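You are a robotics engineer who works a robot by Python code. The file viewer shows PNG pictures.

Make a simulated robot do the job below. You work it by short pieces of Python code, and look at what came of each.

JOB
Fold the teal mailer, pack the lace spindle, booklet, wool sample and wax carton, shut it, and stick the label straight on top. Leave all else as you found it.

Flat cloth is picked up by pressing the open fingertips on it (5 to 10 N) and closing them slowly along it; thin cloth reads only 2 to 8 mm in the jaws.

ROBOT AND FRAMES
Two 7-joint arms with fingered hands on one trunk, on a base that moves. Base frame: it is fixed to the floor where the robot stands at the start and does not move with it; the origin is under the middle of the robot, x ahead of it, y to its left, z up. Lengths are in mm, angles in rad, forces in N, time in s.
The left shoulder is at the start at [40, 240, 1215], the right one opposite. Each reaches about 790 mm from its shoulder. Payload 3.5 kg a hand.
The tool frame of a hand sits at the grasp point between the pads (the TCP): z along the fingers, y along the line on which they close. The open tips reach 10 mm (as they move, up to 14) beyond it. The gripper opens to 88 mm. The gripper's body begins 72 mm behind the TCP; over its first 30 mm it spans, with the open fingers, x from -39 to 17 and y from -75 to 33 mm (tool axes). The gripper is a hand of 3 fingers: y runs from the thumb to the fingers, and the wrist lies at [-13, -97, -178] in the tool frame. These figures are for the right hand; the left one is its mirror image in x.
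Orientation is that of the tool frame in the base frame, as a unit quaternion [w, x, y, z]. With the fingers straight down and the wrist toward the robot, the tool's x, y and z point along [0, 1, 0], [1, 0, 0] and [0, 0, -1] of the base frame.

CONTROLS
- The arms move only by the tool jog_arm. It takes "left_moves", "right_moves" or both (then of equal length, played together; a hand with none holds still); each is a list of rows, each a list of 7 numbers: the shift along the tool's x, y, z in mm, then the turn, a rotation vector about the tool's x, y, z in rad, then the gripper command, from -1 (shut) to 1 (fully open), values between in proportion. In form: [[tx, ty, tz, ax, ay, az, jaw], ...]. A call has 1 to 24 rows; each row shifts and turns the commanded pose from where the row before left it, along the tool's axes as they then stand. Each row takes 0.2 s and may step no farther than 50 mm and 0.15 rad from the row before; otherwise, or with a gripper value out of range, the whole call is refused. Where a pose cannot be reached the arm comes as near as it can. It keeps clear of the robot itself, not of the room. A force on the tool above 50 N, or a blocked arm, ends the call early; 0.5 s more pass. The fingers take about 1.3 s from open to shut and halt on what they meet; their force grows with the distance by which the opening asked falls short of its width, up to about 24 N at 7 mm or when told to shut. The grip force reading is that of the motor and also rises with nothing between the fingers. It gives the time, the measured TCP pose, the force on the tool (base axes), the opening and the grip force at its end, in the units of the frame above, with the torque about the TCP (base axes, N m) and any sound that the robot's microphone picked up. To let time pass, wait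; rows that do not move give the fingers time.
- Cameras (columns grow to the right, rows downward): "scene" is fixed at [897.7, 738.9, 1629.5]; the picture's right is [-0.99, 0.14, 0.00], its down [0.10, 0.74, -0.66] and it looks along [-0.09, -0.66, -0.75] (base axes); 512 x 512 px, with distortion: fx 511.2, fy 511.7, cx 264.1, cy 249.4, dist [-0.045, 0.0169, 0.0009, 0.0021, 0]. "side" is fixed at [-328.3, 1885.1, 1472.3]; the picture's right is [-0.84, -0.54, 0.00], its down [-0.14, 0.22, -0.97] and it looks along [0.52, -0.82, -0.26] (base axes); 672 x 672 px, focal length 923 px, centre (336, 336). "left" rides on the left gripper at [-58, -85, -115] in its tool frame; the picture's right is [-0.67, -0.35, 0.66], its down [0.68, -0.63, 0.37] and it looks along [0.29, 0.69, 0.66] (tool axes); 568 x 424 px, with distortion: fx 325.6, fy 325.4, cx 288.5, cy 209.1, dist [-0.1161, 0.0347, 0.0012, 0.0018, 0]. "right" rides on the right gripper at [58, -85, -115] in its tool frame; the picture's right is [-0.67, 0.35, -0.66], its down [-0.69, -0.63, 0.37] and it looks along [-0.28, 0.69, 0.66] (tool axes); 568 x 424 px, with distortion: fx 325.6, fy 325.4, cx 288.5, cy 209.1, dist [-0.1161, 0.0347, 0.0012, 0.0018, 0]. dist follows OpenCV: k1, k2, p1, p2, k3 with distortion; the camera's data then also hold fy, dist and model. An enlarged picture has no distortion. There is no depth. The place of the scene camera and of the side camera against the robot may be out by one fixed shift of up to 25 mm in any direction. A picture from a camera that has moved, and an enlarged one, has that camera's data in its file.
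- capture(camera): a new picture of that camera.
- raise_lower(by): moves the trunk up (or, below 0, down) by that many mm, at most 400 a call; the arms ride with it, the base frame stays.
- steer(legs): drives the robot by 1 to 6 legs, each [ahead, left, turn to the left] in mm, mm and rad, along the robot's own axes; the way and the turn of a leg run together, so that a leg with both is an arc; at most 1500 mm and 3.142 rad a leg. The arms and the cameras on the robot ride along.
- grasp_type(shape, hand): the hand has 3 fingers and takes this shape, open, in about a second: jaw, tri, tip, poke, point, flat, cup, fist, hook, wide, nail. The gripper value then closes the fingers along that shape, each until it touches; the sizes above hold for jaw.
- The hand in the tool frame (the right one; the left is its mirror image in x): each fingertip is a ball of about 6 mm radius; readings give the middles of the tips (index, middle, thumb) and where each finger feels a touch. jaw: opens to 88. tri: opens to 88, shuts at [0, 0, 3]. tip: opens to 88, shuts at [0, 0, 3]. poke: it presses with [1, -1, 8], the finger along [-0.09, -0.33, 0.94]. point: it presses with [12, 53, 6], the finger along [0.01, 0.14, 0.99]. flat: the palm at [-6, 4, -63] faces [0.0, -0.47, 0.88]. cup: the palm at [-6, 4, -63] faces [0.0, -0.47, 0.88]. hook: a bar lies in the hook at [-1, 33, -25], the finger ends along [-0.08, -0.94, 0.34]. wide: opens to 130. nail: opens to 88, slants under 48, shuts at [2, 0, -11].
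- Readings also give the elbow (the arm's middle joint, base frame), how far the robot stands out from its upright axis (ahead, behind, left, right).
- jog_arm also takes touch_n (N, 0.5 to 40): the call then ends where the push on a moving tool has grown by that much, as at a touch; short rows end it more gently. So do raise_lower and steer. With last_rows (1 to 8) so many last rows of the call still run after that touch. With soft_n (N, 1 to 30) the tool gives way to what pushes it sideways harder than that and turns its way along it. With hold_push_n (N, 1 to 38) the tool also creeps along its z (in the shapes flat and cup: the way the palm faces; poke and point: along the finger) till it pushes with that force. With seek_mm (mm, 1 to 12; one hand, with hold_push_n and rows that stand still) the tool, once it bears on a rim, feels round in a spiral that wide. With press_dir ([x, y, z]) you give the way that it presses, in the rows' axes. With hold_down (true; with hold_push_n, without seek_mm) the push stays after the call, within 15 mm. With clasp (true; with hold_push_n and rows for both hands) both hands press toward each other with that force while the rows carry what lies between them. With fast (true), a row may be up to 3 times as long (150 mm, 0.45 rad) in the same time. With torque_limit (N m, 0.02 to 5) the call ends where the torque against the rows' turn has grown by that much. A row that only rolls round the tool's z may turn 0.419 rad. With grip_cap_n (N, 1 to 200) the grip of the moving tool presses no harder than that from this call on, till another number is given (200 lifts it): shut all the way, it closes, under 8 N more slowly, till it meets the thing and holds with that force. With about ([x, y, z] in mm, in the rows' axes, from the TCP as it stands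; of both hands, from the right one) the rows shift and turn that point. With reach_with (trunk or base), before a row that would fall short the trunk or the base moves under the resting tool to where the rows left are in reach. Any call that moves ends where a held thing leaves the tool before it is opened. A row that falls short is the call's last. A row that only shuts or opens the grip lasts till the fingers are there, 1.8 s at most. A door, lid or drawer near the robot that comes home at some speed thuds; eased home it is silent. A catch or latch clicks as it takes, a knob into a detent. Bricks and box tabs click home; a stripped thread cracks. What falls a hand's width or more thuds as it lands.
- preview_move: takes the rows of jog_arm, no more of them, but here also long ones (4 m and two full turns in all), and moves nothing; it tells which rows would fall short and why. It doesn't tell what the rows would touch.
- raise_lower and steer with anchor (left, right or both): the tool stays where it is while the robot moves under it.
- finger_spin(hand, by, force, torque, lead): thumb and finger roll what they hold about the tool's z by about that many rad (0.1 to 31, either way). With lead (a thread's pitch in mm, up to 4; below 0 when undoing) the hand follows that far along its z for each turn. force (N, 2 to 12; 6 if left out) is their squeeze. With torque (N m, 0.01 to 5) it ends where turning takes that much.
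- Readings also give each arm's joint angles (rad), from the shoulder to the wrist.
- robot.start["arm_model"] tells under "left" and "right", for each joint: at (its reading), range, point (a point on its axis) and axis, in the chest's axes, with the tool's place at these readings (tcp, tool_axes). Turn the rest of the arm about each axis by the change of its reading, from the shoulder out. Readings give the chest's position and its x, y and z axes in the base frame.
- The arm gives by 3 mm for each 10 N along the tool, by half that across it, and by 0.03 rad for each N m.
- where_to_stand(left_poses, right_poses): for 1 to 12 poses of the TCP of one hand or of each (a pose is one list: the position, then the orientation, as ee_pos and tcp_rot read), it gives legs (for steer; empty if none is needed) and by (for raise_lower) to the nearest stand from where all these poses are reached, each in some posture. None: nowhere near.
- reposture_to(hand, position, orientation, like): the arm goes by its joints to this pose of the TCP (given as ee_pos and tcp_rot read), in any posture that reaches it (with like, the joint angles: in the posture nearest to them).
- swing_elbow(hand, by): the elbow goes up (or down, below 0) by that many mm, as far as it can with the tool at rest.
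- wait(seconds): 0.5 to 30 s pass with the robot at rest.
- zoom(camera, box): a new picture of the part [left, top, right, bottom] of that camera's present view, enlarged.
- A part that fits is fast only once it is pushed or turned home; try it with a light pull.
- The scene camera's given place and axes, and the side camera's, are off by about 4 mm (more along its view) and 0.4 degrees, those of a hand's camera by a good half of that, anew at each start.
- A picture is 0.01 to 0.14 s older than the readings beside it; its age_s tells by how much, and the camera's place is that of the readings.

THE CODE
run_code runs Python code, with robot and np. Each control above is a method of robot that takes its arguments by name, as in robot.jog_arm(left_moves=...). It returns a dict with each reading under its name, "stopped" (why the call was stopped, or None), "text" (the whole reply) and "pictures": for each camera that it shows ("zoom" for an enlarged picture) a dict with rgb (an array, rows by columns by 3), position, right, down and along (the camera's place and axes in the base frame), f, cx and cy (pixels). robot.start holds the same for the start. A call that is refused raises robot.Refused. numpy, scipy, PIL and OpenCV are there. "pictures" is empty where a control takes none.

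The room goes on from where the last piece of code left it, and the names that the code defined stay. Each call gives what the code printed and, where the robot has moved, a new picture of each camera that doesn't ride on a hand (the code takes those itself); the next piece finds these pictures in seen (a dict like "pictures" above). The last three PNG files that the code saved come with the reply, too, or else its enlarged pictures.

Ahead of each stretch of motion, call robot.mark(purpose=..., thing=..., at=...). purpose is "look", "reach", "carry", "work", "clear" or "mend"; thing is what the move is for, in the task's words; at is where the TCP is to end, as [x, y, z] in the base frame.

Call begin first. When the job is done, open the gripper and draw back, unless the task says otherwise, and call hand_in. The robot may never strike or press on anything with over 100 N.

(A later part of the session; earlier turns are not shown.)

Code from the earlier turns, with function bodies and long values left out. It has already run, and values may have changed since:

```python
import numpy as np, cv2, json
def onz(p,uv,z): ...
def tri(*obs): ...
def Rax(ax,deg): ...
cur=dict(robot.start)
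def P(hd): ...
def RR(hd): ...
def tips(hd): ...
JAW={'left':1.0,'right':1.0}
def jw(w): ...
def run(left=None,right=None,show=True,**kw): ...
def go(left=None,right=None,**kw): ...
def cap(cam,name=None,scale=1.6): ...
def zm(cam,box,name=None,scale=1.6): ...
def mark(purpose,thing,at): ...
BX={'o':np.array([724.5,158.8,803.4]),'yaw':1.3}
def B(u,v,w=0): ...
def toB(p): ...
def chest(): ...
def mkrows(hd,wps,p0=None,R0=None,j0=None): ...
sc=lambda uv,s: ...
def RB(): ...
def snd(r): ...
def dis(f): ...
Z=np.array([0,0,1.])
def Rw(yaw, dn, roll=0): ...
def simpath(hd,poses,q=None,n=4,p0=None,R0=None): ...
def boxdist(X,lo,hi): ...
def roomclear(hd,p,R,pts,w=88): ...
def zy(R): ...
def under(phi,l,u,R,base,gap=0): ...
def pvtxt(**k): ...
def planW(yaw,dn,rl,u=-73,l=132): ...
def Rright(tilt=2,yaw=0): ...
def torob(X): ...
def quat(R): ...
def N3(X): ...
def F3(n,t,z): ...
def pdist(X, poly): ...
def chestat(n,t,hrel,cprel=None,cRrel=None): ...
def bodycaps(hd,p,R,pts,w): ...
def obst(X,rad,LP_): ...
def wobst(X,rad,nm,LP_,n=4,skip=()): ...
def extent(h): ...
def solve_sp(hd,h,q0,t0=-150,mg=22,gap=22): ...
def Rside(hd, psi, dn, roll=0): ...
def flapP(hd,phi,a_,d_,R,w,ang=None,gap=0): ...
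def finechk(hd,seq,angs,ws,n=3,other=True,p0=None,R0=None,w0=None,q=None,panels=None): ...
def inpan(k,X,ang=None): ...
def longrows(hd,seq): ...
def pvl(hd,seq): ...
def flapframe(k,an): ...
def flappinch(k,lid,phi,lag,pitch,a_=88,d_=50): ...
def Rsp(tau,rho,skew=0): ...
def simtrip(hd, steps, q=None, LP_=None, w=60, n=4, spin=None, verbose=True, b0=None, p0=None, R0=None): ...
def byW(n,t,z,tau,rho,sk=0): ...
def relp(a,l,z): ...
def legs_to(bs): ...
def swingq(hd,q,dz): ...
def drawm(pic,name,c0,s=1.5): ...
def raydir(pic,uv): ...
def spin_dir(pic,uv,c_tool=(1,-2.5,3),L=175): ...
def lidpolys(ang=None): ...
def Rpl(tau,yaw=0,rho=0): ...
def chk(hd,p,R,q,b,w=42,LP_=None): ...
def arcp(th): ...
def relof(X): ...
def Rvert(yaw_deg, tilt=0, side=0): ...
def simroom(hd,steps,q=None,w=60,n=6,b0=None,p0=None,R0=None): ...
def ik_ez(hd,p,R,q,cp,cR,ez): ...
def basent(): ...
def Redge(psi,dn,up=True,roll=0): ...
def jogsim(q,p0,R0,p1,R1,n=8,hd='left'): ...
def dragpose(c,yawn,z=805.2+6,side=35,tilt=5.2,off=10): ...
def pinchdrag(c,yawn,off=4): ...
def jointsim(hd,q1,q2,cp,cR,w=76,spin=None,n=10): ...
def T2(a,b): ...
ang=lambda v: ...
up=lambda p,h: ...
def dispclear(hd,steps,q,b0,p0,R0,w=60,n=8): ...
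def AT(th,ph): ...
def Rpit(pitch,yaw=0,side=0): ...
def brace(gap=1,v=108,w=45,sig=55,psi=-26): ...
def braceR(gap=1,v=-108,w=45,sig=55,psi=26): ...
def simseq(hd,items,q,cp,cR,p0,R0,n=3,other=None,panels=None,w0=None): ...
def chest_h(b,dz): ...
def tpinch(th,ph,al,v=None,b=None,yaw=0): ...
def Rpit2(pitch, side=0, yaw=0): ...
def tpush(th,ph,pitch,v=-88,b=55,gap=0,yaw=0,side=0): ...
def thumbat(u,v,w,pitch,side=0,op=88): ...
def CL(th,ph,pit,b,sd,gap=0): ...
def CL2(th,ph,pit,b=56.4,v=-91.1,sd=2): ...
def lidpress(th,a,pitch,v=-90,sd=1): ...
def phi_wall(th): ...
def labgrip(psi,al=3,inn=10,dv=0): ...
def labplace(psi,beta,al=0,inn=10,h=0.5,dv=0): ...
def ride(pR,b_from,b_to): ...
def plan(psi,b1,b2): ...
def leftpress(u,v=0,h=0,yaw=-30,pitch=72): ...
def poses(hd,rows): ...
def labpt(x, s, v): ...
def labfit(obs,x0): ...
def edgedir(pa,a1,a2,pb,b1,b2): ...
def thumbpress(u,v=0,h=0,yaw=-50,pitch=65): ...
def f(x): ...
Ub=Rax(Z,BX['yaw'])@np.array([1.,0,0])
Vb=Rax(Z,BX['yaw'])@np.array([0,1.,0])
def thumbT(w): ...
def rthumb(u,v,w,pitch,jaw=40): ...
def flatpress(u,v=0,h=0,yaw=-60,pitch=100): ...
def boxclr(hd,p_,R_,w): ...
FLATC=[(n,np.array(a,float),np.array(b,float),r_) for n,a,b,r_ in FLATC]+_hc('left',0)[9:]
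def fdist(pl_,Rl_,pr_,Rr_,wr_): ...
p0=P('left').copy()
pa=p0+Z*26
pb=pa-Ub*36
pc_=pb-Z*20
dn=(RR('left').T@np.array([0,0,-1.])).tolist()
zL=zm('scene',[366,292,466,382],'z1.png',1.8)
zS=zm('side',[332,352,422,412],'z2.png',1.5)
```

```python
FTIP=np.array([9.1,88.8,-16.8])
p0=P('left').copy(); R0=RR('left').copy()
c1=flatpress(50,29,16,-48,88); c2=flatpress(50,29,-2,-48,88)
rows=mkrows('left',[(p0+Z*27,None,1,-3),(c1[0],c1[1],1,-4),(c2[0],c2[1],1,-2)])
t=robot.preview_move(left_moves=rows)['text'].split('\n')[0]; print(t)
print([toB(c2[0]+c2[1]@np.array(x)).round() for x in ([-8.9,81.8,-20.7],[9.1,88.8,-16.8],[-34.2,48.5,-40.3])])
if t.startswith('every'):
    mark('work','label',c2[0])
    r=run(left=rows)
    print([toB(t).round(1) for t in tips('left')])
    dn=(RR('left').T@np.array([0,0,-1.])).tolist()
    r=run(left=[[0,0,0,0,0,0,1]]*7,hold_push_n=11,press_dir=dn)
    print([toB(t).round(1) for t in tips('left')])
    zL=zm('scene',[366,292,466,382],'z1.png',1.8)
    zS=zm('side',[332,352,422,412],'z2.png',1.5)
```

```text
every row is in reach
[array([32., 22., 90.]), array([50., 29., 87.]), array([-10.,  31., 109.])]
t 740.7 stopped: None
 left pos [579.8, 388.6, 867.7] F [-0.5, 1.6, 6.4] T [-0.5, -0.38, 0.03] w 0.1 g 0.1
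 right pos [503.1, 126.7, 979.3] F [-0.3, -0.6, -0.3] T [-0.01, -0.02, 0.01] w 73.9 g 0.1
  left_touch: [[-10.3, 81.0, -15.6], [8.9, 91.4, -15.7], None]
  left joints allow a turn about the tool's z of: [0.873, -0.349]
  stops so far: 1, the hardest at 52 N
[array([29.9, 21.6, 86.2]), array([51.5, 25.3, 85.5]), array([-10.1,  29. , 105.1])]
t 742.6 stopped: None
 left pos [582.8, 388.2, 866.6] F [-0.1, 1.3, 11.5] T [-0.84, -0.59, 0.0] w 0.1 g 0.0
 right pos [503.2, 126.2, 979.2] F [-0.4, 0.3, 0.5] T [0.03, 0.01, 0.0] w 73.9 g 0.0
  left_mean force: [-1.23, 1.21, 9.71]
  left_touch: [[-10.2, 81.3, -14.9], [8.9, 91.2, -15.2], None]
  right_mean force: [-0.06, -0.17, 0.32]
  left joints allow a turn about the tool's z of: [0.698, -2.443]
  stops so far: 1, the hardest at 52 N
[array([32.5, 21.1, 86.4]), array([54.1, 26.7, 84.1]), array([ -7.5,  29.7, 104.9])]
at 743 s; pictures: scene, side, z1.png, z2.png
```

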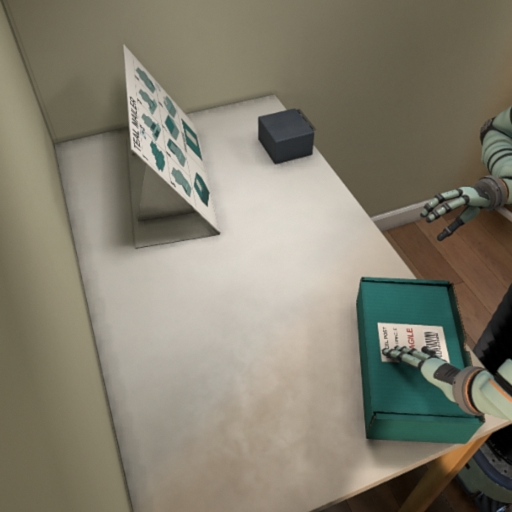

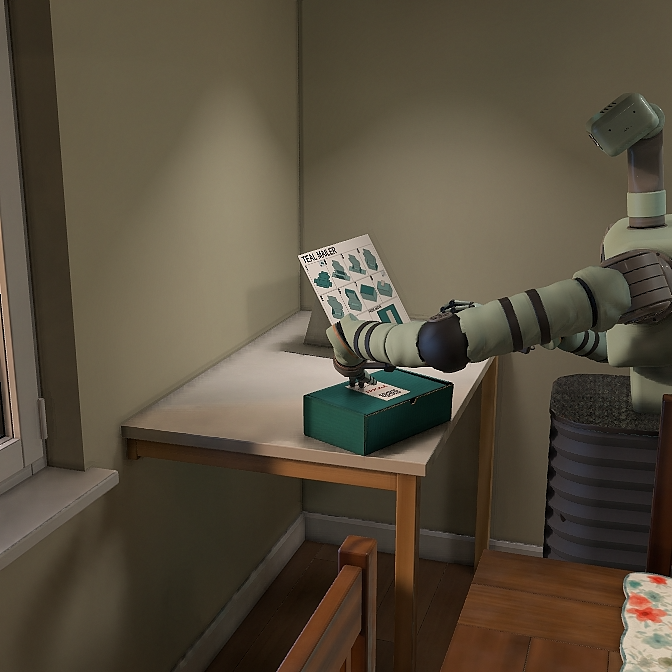

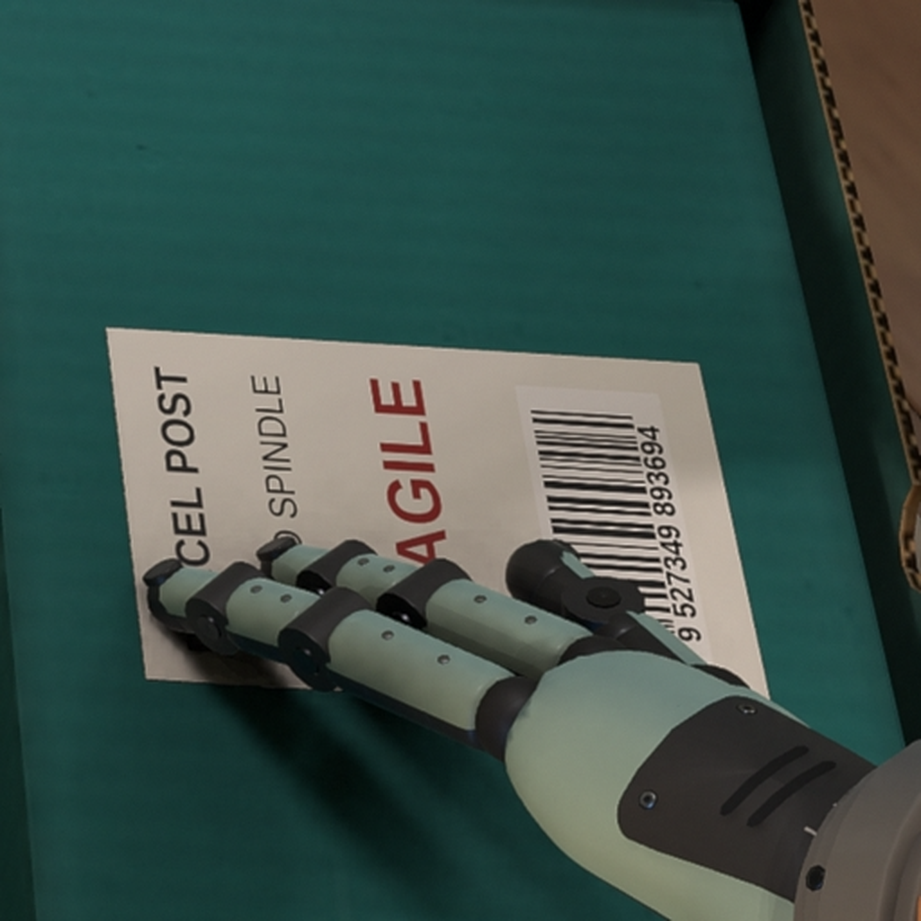

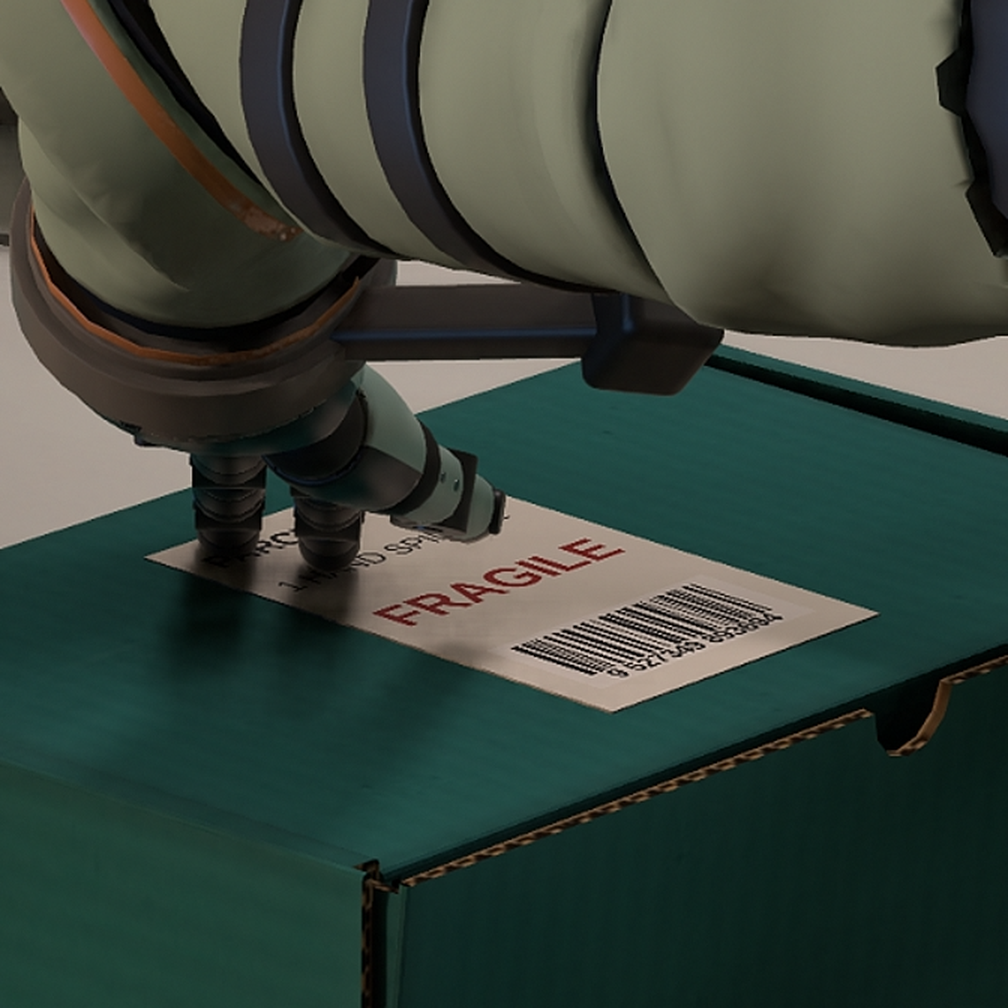

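```python
p0=P('left').copy(); R0=RR('left').copy()
Rp=Rvert(BX['yaw']-35,90-85)
def tipat(u,v,w): return B(u,v,w)-Rp@FTIP,Rp
a=(p0+Z*27,R0); b=tipat(-92,8,112); c=tipat(-110,4,92); d=tipat(-106,4,58); e=tipat(-48,4,58)
rows=mkrows('left',[(a[0],a[1],1,-3),(b[0],b[1],1,-4),(c[0],c[1],1,-1),(d[0],d[1],1,-2)])
rows2=mkrows('left',[(e[0],e[1],1,-5)],p0=d[0],R0=d[1])
t=robot.preview_move(left_moves=rows+rows2)['text'].split('\n')[0]; print(t)
st=[('a',None,a),('b',None,b),('d',None,d),('e',None,e)]
cp_,cR_=chest(); x,y,h=cur['robot x, y, heading']; Rh=Rax(Z,np.degrees(h)); cp_rel=Rh.T@(cp_-np.array([x,y,0])); cR_rel=Rh.T@cR_
simtrip('left',st,w=0); simroom('left',st,w=0)
def fclr(p_,R_):
    mm=1e9
    for n,a_,b_,r_ in FLATC[1:]+[('m',FTIP,np.array([14,27,-70.]),6.5)]:
        for s in np.linspace(0,1,9):
            x=toB(p_+R_@(a_+(b_-a_)*s)); d_=np.linalg.norm(np.maximum(np.maximum(np.array([-88,-141,0])-x,x-np.array([88,141,82])),0))-r_
            if d_<mm: mm=d_; w_=n
    return round(mm,1),w_
print([fclr(*x) for x in poses('left',rows)])
print(min(fdist(p_,R_,P('right'),RR('right'),74)[0][1] for p_,R_ in poses('left',rows)))
```

```text
every row is in reach
a e 0 [ 1.3   0.67 -1.23  1.28  2.03 -0.98 -0.39] tcp [662. 228. 894.] elb [ 428.  514. 1114.] wr [ 644.  330. 1068.] | ('m1/card', 528.2) ('wrist/wall', 451.0) ('t3/table', 63.6) ('m2/lid', -7.2)
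b e 0 [ 1.04  1.06 -1.2   2.14  1.25 -0.84  0.5 ] tcp [506. 261. 891.] elb [ 346.  623. 1106.] wr [ 462.  365. 1060.] | ('m1/card', 553.7) ('p2/wall', 493.7) ('t3/table', 80.8) ('i3/front', -1.6)
d e 0 [ 0.91  1.01 -1.23  2.1   1.09 -0.78  0.48] tcp [492. 263. 837.] elb [ 331.  621. 1071.] wr [ 448.  367. 1006.] | ('m1/card', 628.3) ('p2/wall', 614.5) ('t3/table', 26.8) ('m1/front', 49.0)
e e 0 [ 1.02  0.88 -1.25  1.89  1.22 -0.76  0.37] tcp [544. 238. 837.] elb [ 366.  588. 1071.] wr [ 500.  342. 1006.] | ('m1/card', 582.5) ('p2/wall', 573.0) ('t3/table', 26.8) ('m1/front', -2.6)
room [('upper/chair', 99.1), ('upper/chair', 99.9), ('upper/chair', 108.1)]
[(np.float64(3.1), 'i'), (np.float64(12.1), 'i'), (np.float64(21.1), 'i'), (np.float64(21.5), 'i'), (np.float64(21.8), 'i'), (np.float64(22.1), 'i'), (np.float64(23.8), 'm'), (np.float64(17.7), 'm'), (np.float64(13.5), 'm'), (np.float64(11.5), 'm')]
172.8
at 743 s; pictures: scene, side
```

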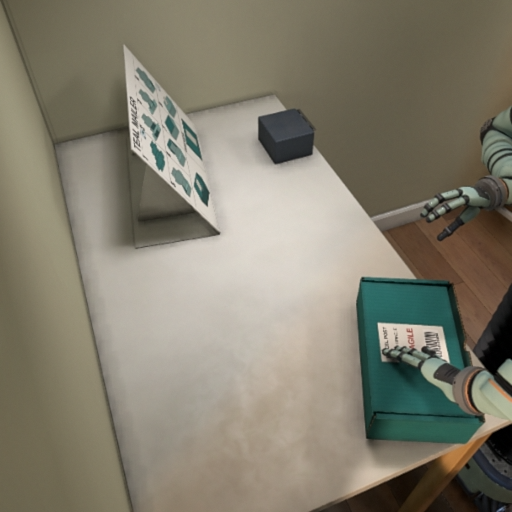

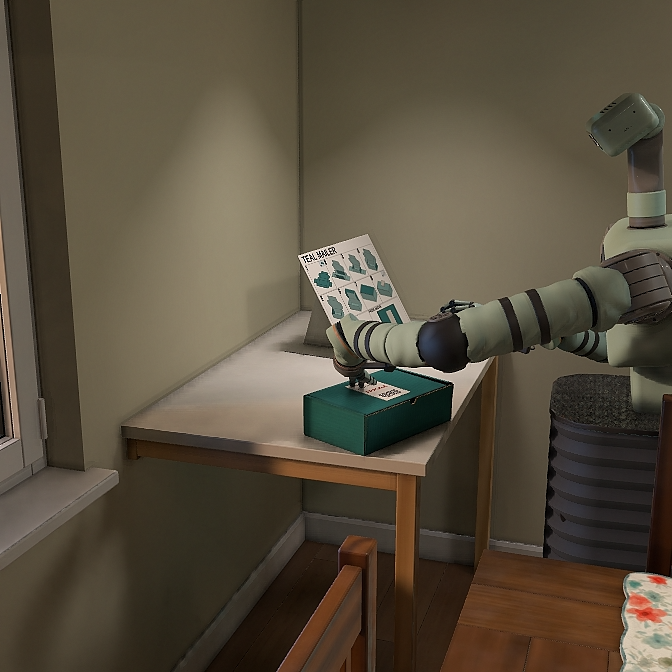

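```python
mark('mend','teal mailer',d[0])
r=run(left=rows)
print([toB(t).round(1) for t in tips('left')])
zL=zm('scene',[366,292,466,382],'z1.png',1.8)
zS=zm('side',[332,352,422,412],'z2.png',1.5)
```

```text
t 745.1 stopped: None
 left pos [404.5, 379.9, 834.4] F [0.2, -1.6, -0.3] T [0.02, 0.02, -0.02] w 80.6 g 0.1
 right pos [503.6, 126.7, 979.3] F [-0.9, -0.6, -0.1] T [0.0, -0.02, 0.01] w 73.9 g 0.0
  left joints allow a turn about the tool's z of: [4.538, -2.094]
  stops so far: 1, the hardest at 52 N
[array([-127.9,   -8. ,   54.7]), array([-109.9,    3. ,   51. ]), array([-168.6,   -8.7,   73.7])]
at 745 s; pictures: scene, side, z1.png, z2.png
```

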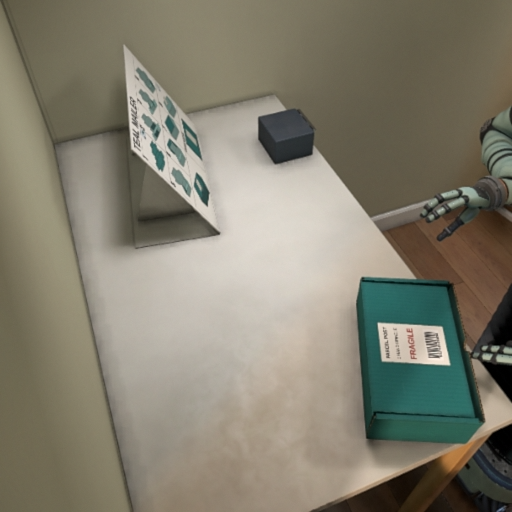

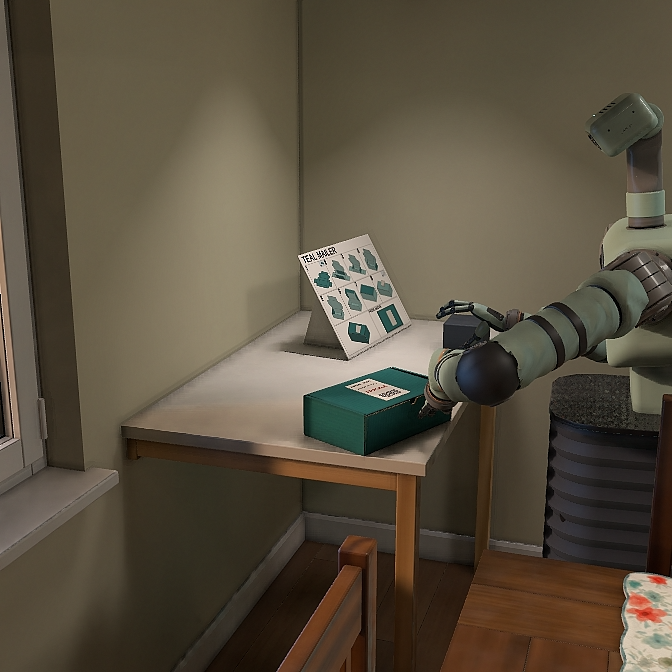

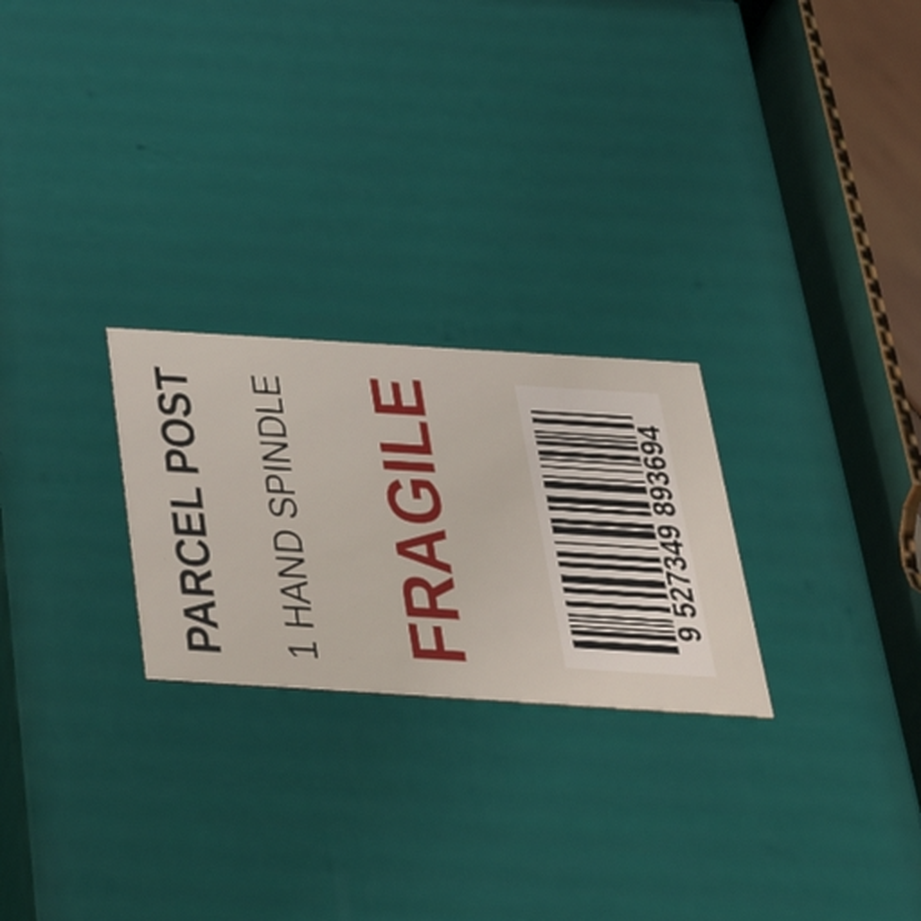

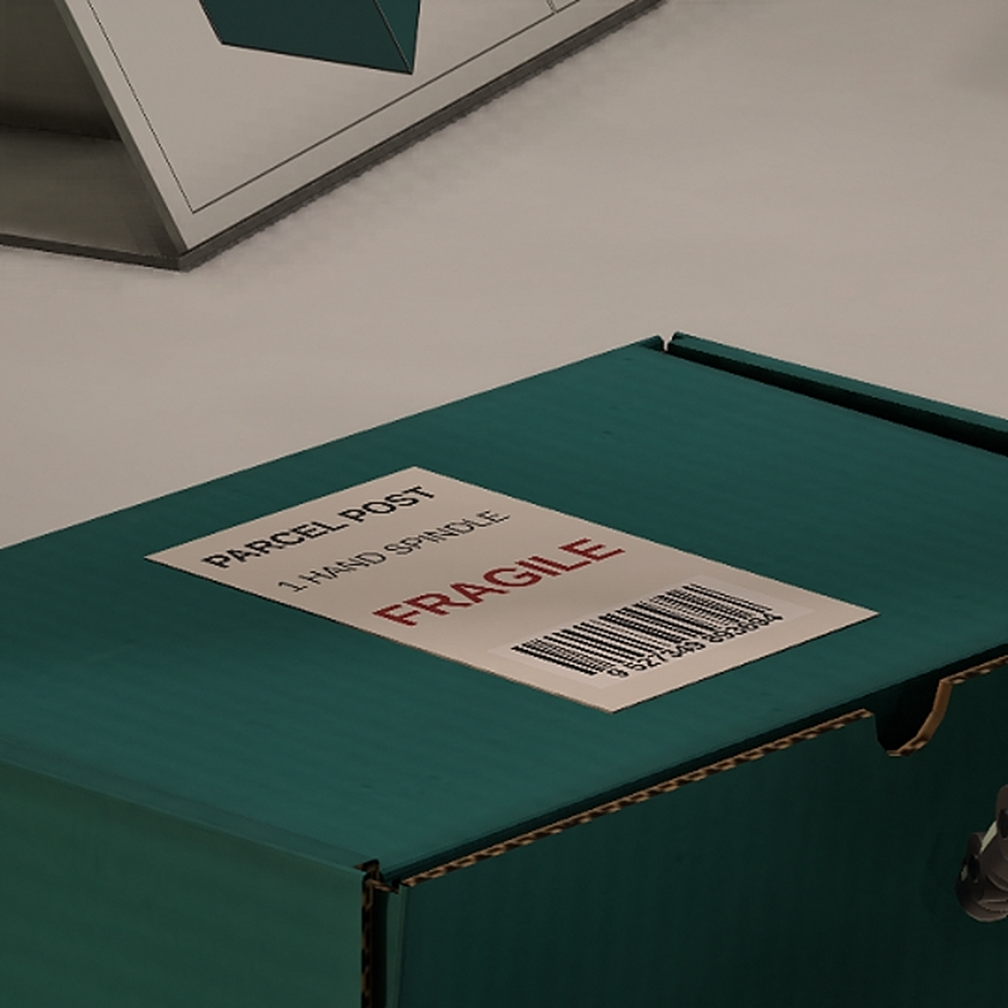

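```python
print(N3(np.array(cur['left_elbow'])).round(),cur['left_joint angles'])
pe=P('left')+Ub*62-Vb*4+Z*3
mark('mend','teal mailer',pe)
r=go(left=[(pe,None,1,-6)],touch_n=8)
print([toB(t).round(1) for t in tips('left')])
z1=zm('scene',[315,255,495,452],'z1.png',1.8)
```

```text
[ 344.  621. 1090.] [0.998, 1.025, -1.339, 2.117, 1.047, -0.768, 0.567]
t 748.0 stopped: None
 left pos [465.5, 365.4, 838.0] F [-0.4, -0.4, -0.3] T [-0.02, -0.04, -0.04] w 80.6 g 0.1
 right pos [503.8, 126.4, 979.0] F [-0.1, 0.0, -0.4] T [0.04, -0.01, -0.01] w 73.9 g 0.0
  left_touch: [None, [13.3, 97.4, -20.0], None]
  left joints allow a turn about the tool's z of: [0.175, -1.92]
  stops so far: 1, the hardest at 52 N
[array([-65.3, -10.7,  58.3]), array([-44.7,  -0.8,  60.7]), array([-106. ,  -11.4,   77.3])]
at 748 s; pictures: scene, side, z1.png
```

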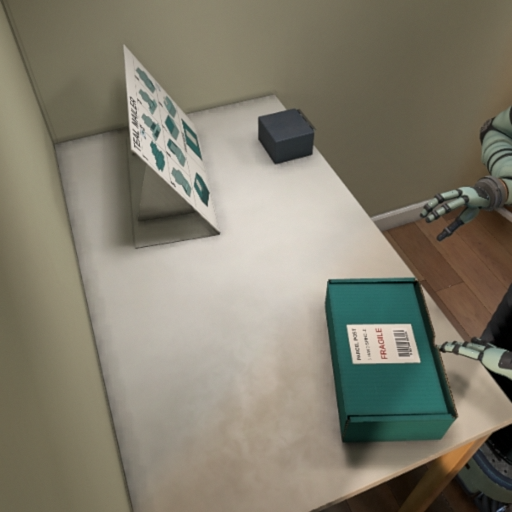

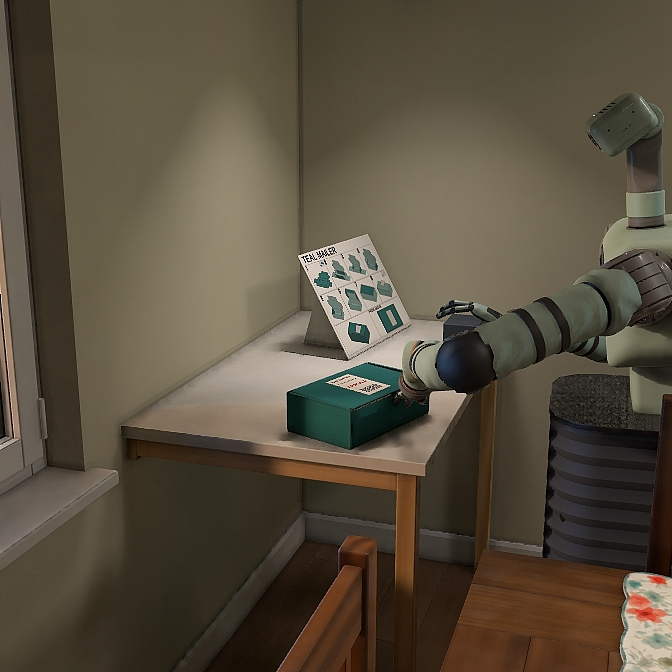

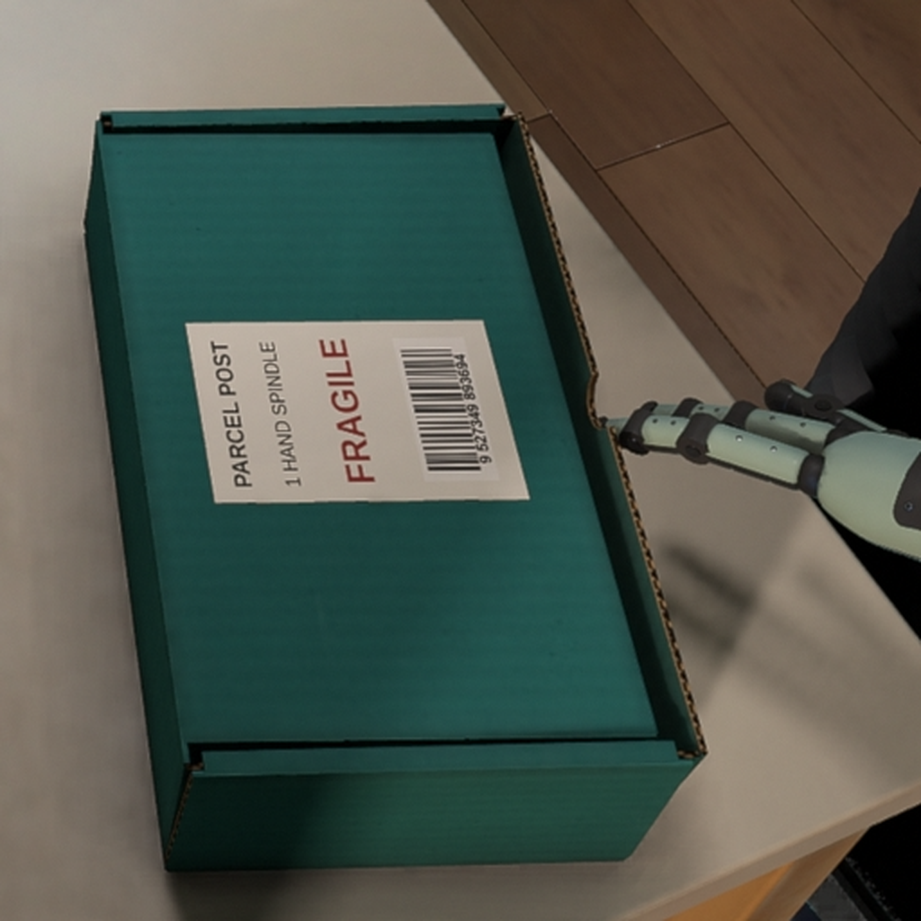

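```python
p0=P('left').copy(); pe=p0-Ub*60+Vb*10+Z*130
rows=mkrows('left',[(p0-Ub*28+Z*6,None,1,-2),(pe,None,1,-5)])
t=robot.preview_move(left_moves=rows)['text'].split('\n')[0]; print(t)
if t.startswith('every'):
    mark('clear','teal mailer',pe)
    r=run(left=rows)
    print([N3(t).round() for t in tips('left')],[N3(t).round() for t in tips('right')])
    z1=zm('scene',[310,260,480,450],'z1.png',1.8)
    z2=zm('side',[275,345,445,460],'z2.png',1.5)
    PLt=cap('left','pl.png',1.6)
```

```text
every row is in reach
t 750.0 stopped: None
 left pos [407.8, 386.0, 966.9] F [-0.7, 0.0, -0.2] T [0.01, 0.0, -0.01] w 80.6 g 0.1
 right pos [504.0, 126.6, 978.9] F [-0.1, 0.0, -1.0] T [0.03, 0.01, -0.02] w 73.9 g 0.1
  left joints allow a turn about the tool's z of: [4.712, -1.396]
  stops so far: 1, the hardest at 52 N
[array([522., 196., 991.]), array([544., 198., 987.]), array([ 485.,  213., 1010.])] [array([ 546.,   -1., 1014.]), array([ 547.,  -16., 1012.]), array([498.,  -6., 942.])]
at 750 s; pictures: scene, side, z1.png, z2.png, pl.png
```

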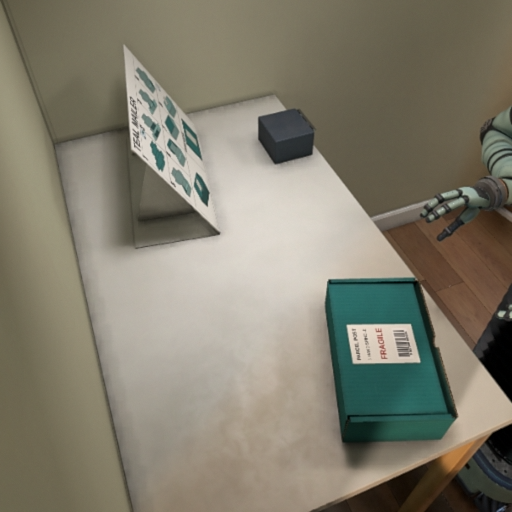

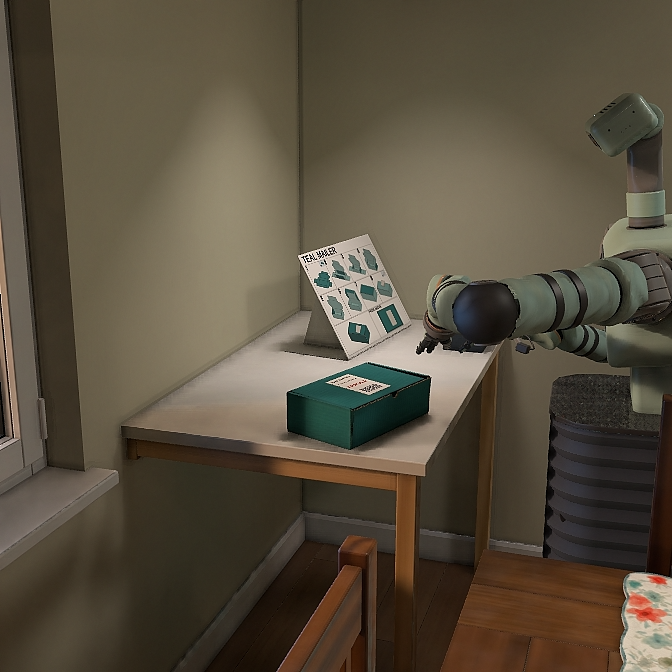

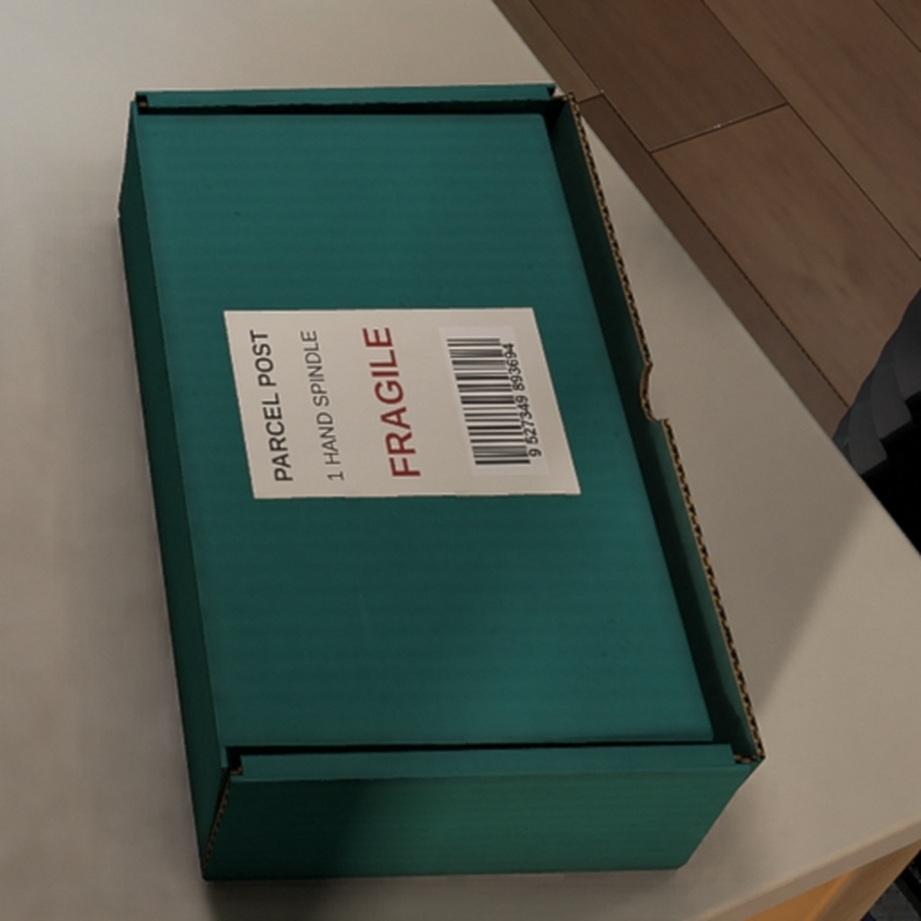

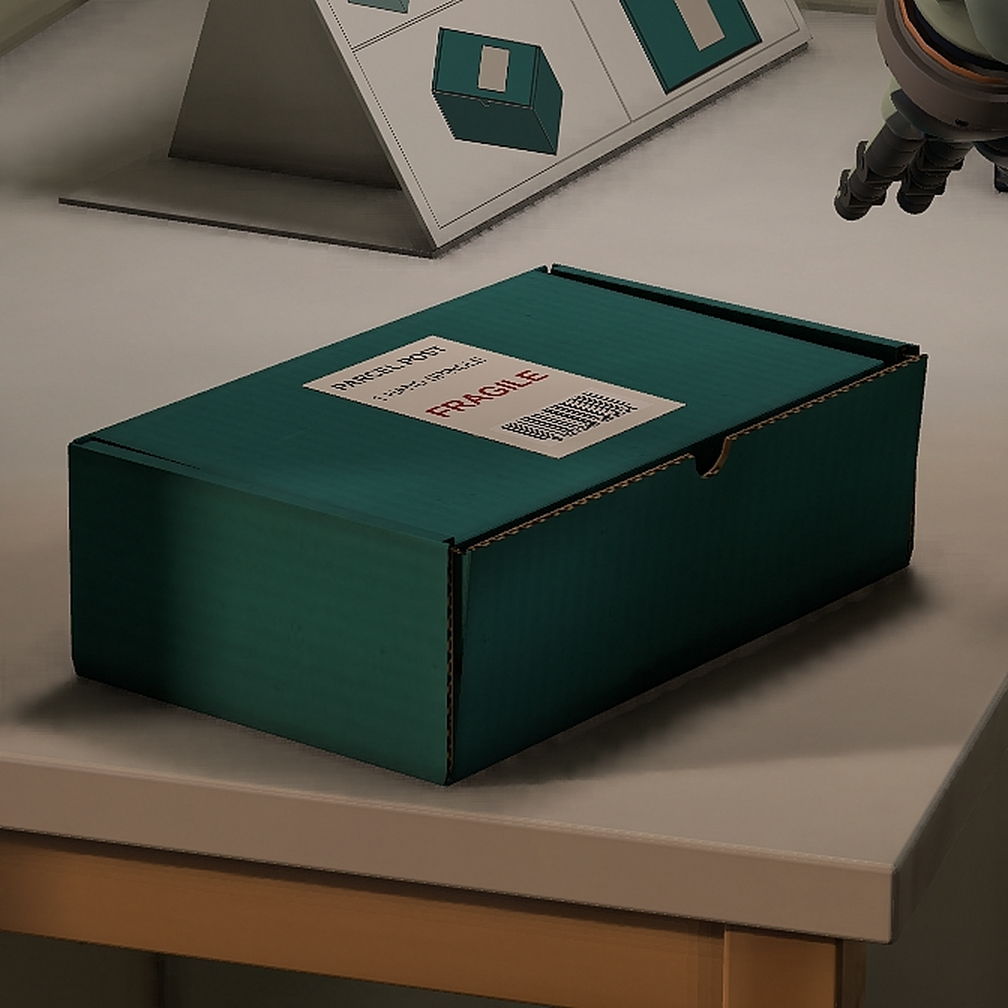

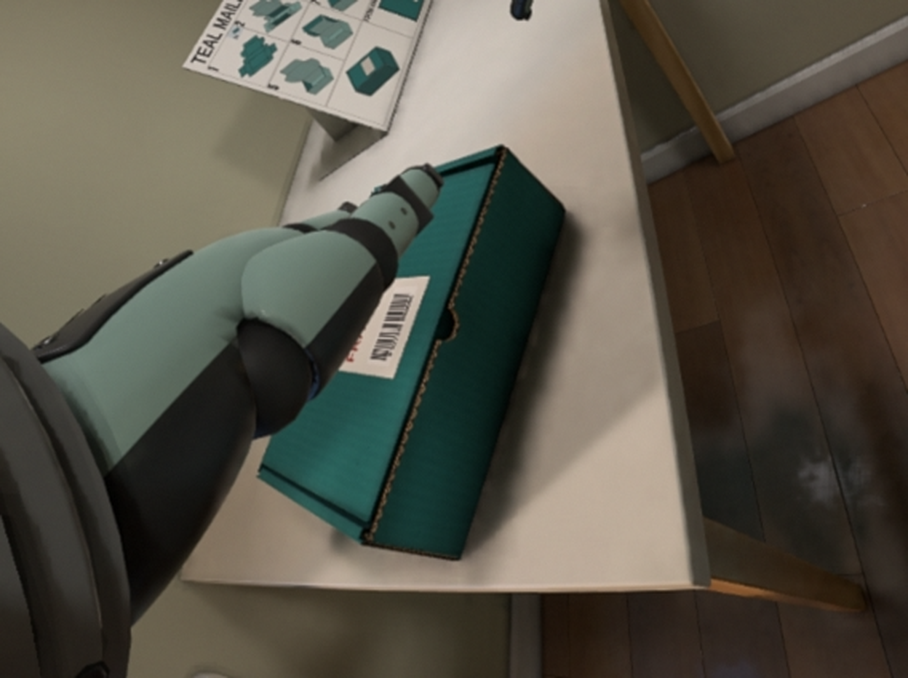

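```python
lid=np.array([onz(z1,sc(uv,1.8),803.4+w) for uv,w in (((135,113),83.4),((223,745),83.4),((543,114),78.4),((712,740),78.4))])
lab=np.array([onz(z1,sc(uv,1.8),803.4+w) for uv,w in (((224,311),83.0),((254,498),83.0),((532,308),79.4),((581,494),79.4))])
def yaw4(Q):
    d=(Q[0]+Q[1]-Q[2]-Q[3]); e=(Q[1]+Q[3]-Q[0]-Q[2]); return np.degrees(np.arctan2(d[1],d[0])).round(2),(np.degrees(np.arctan2(e[1],e[0]))-90).round(2)
print('lid',yaw4(lid),lid.mean(0).round(1),'label',yaw4(lab),lab.mean(0).round(1))
zD=zm('scene',[250,95,335,180],'z3.png',1.8)
print('dispenser corner',N3(onz(zD,sc((272,756),1.8),800.5)).round(1))
```

```text
lid (np.float64(-6.11), np.float64(-6.12)) [635.4 291.4 884.3] label (np.float64(-5.6), np.float64(-5.75)) [635.8 292.6 884.6]
dispenser corner [ 631.  -485.4  800.5]
at 750 s; pictures: z3.png
```

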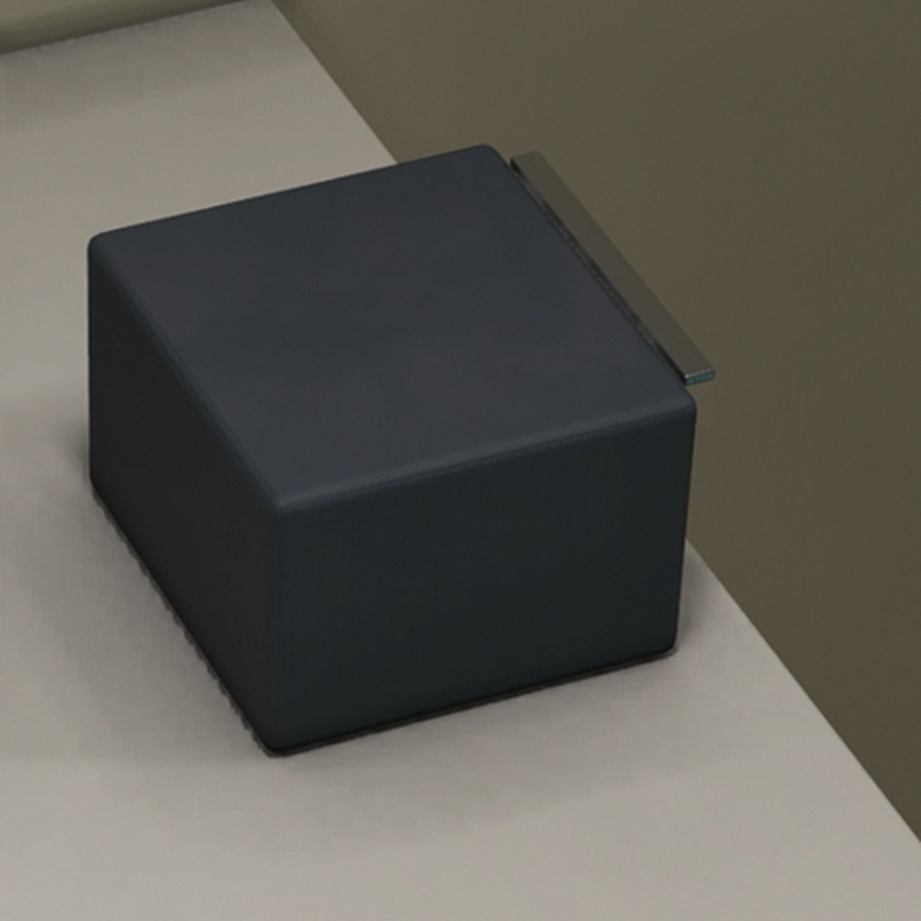

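Request:
hand_in()

```text
Handed in.
```

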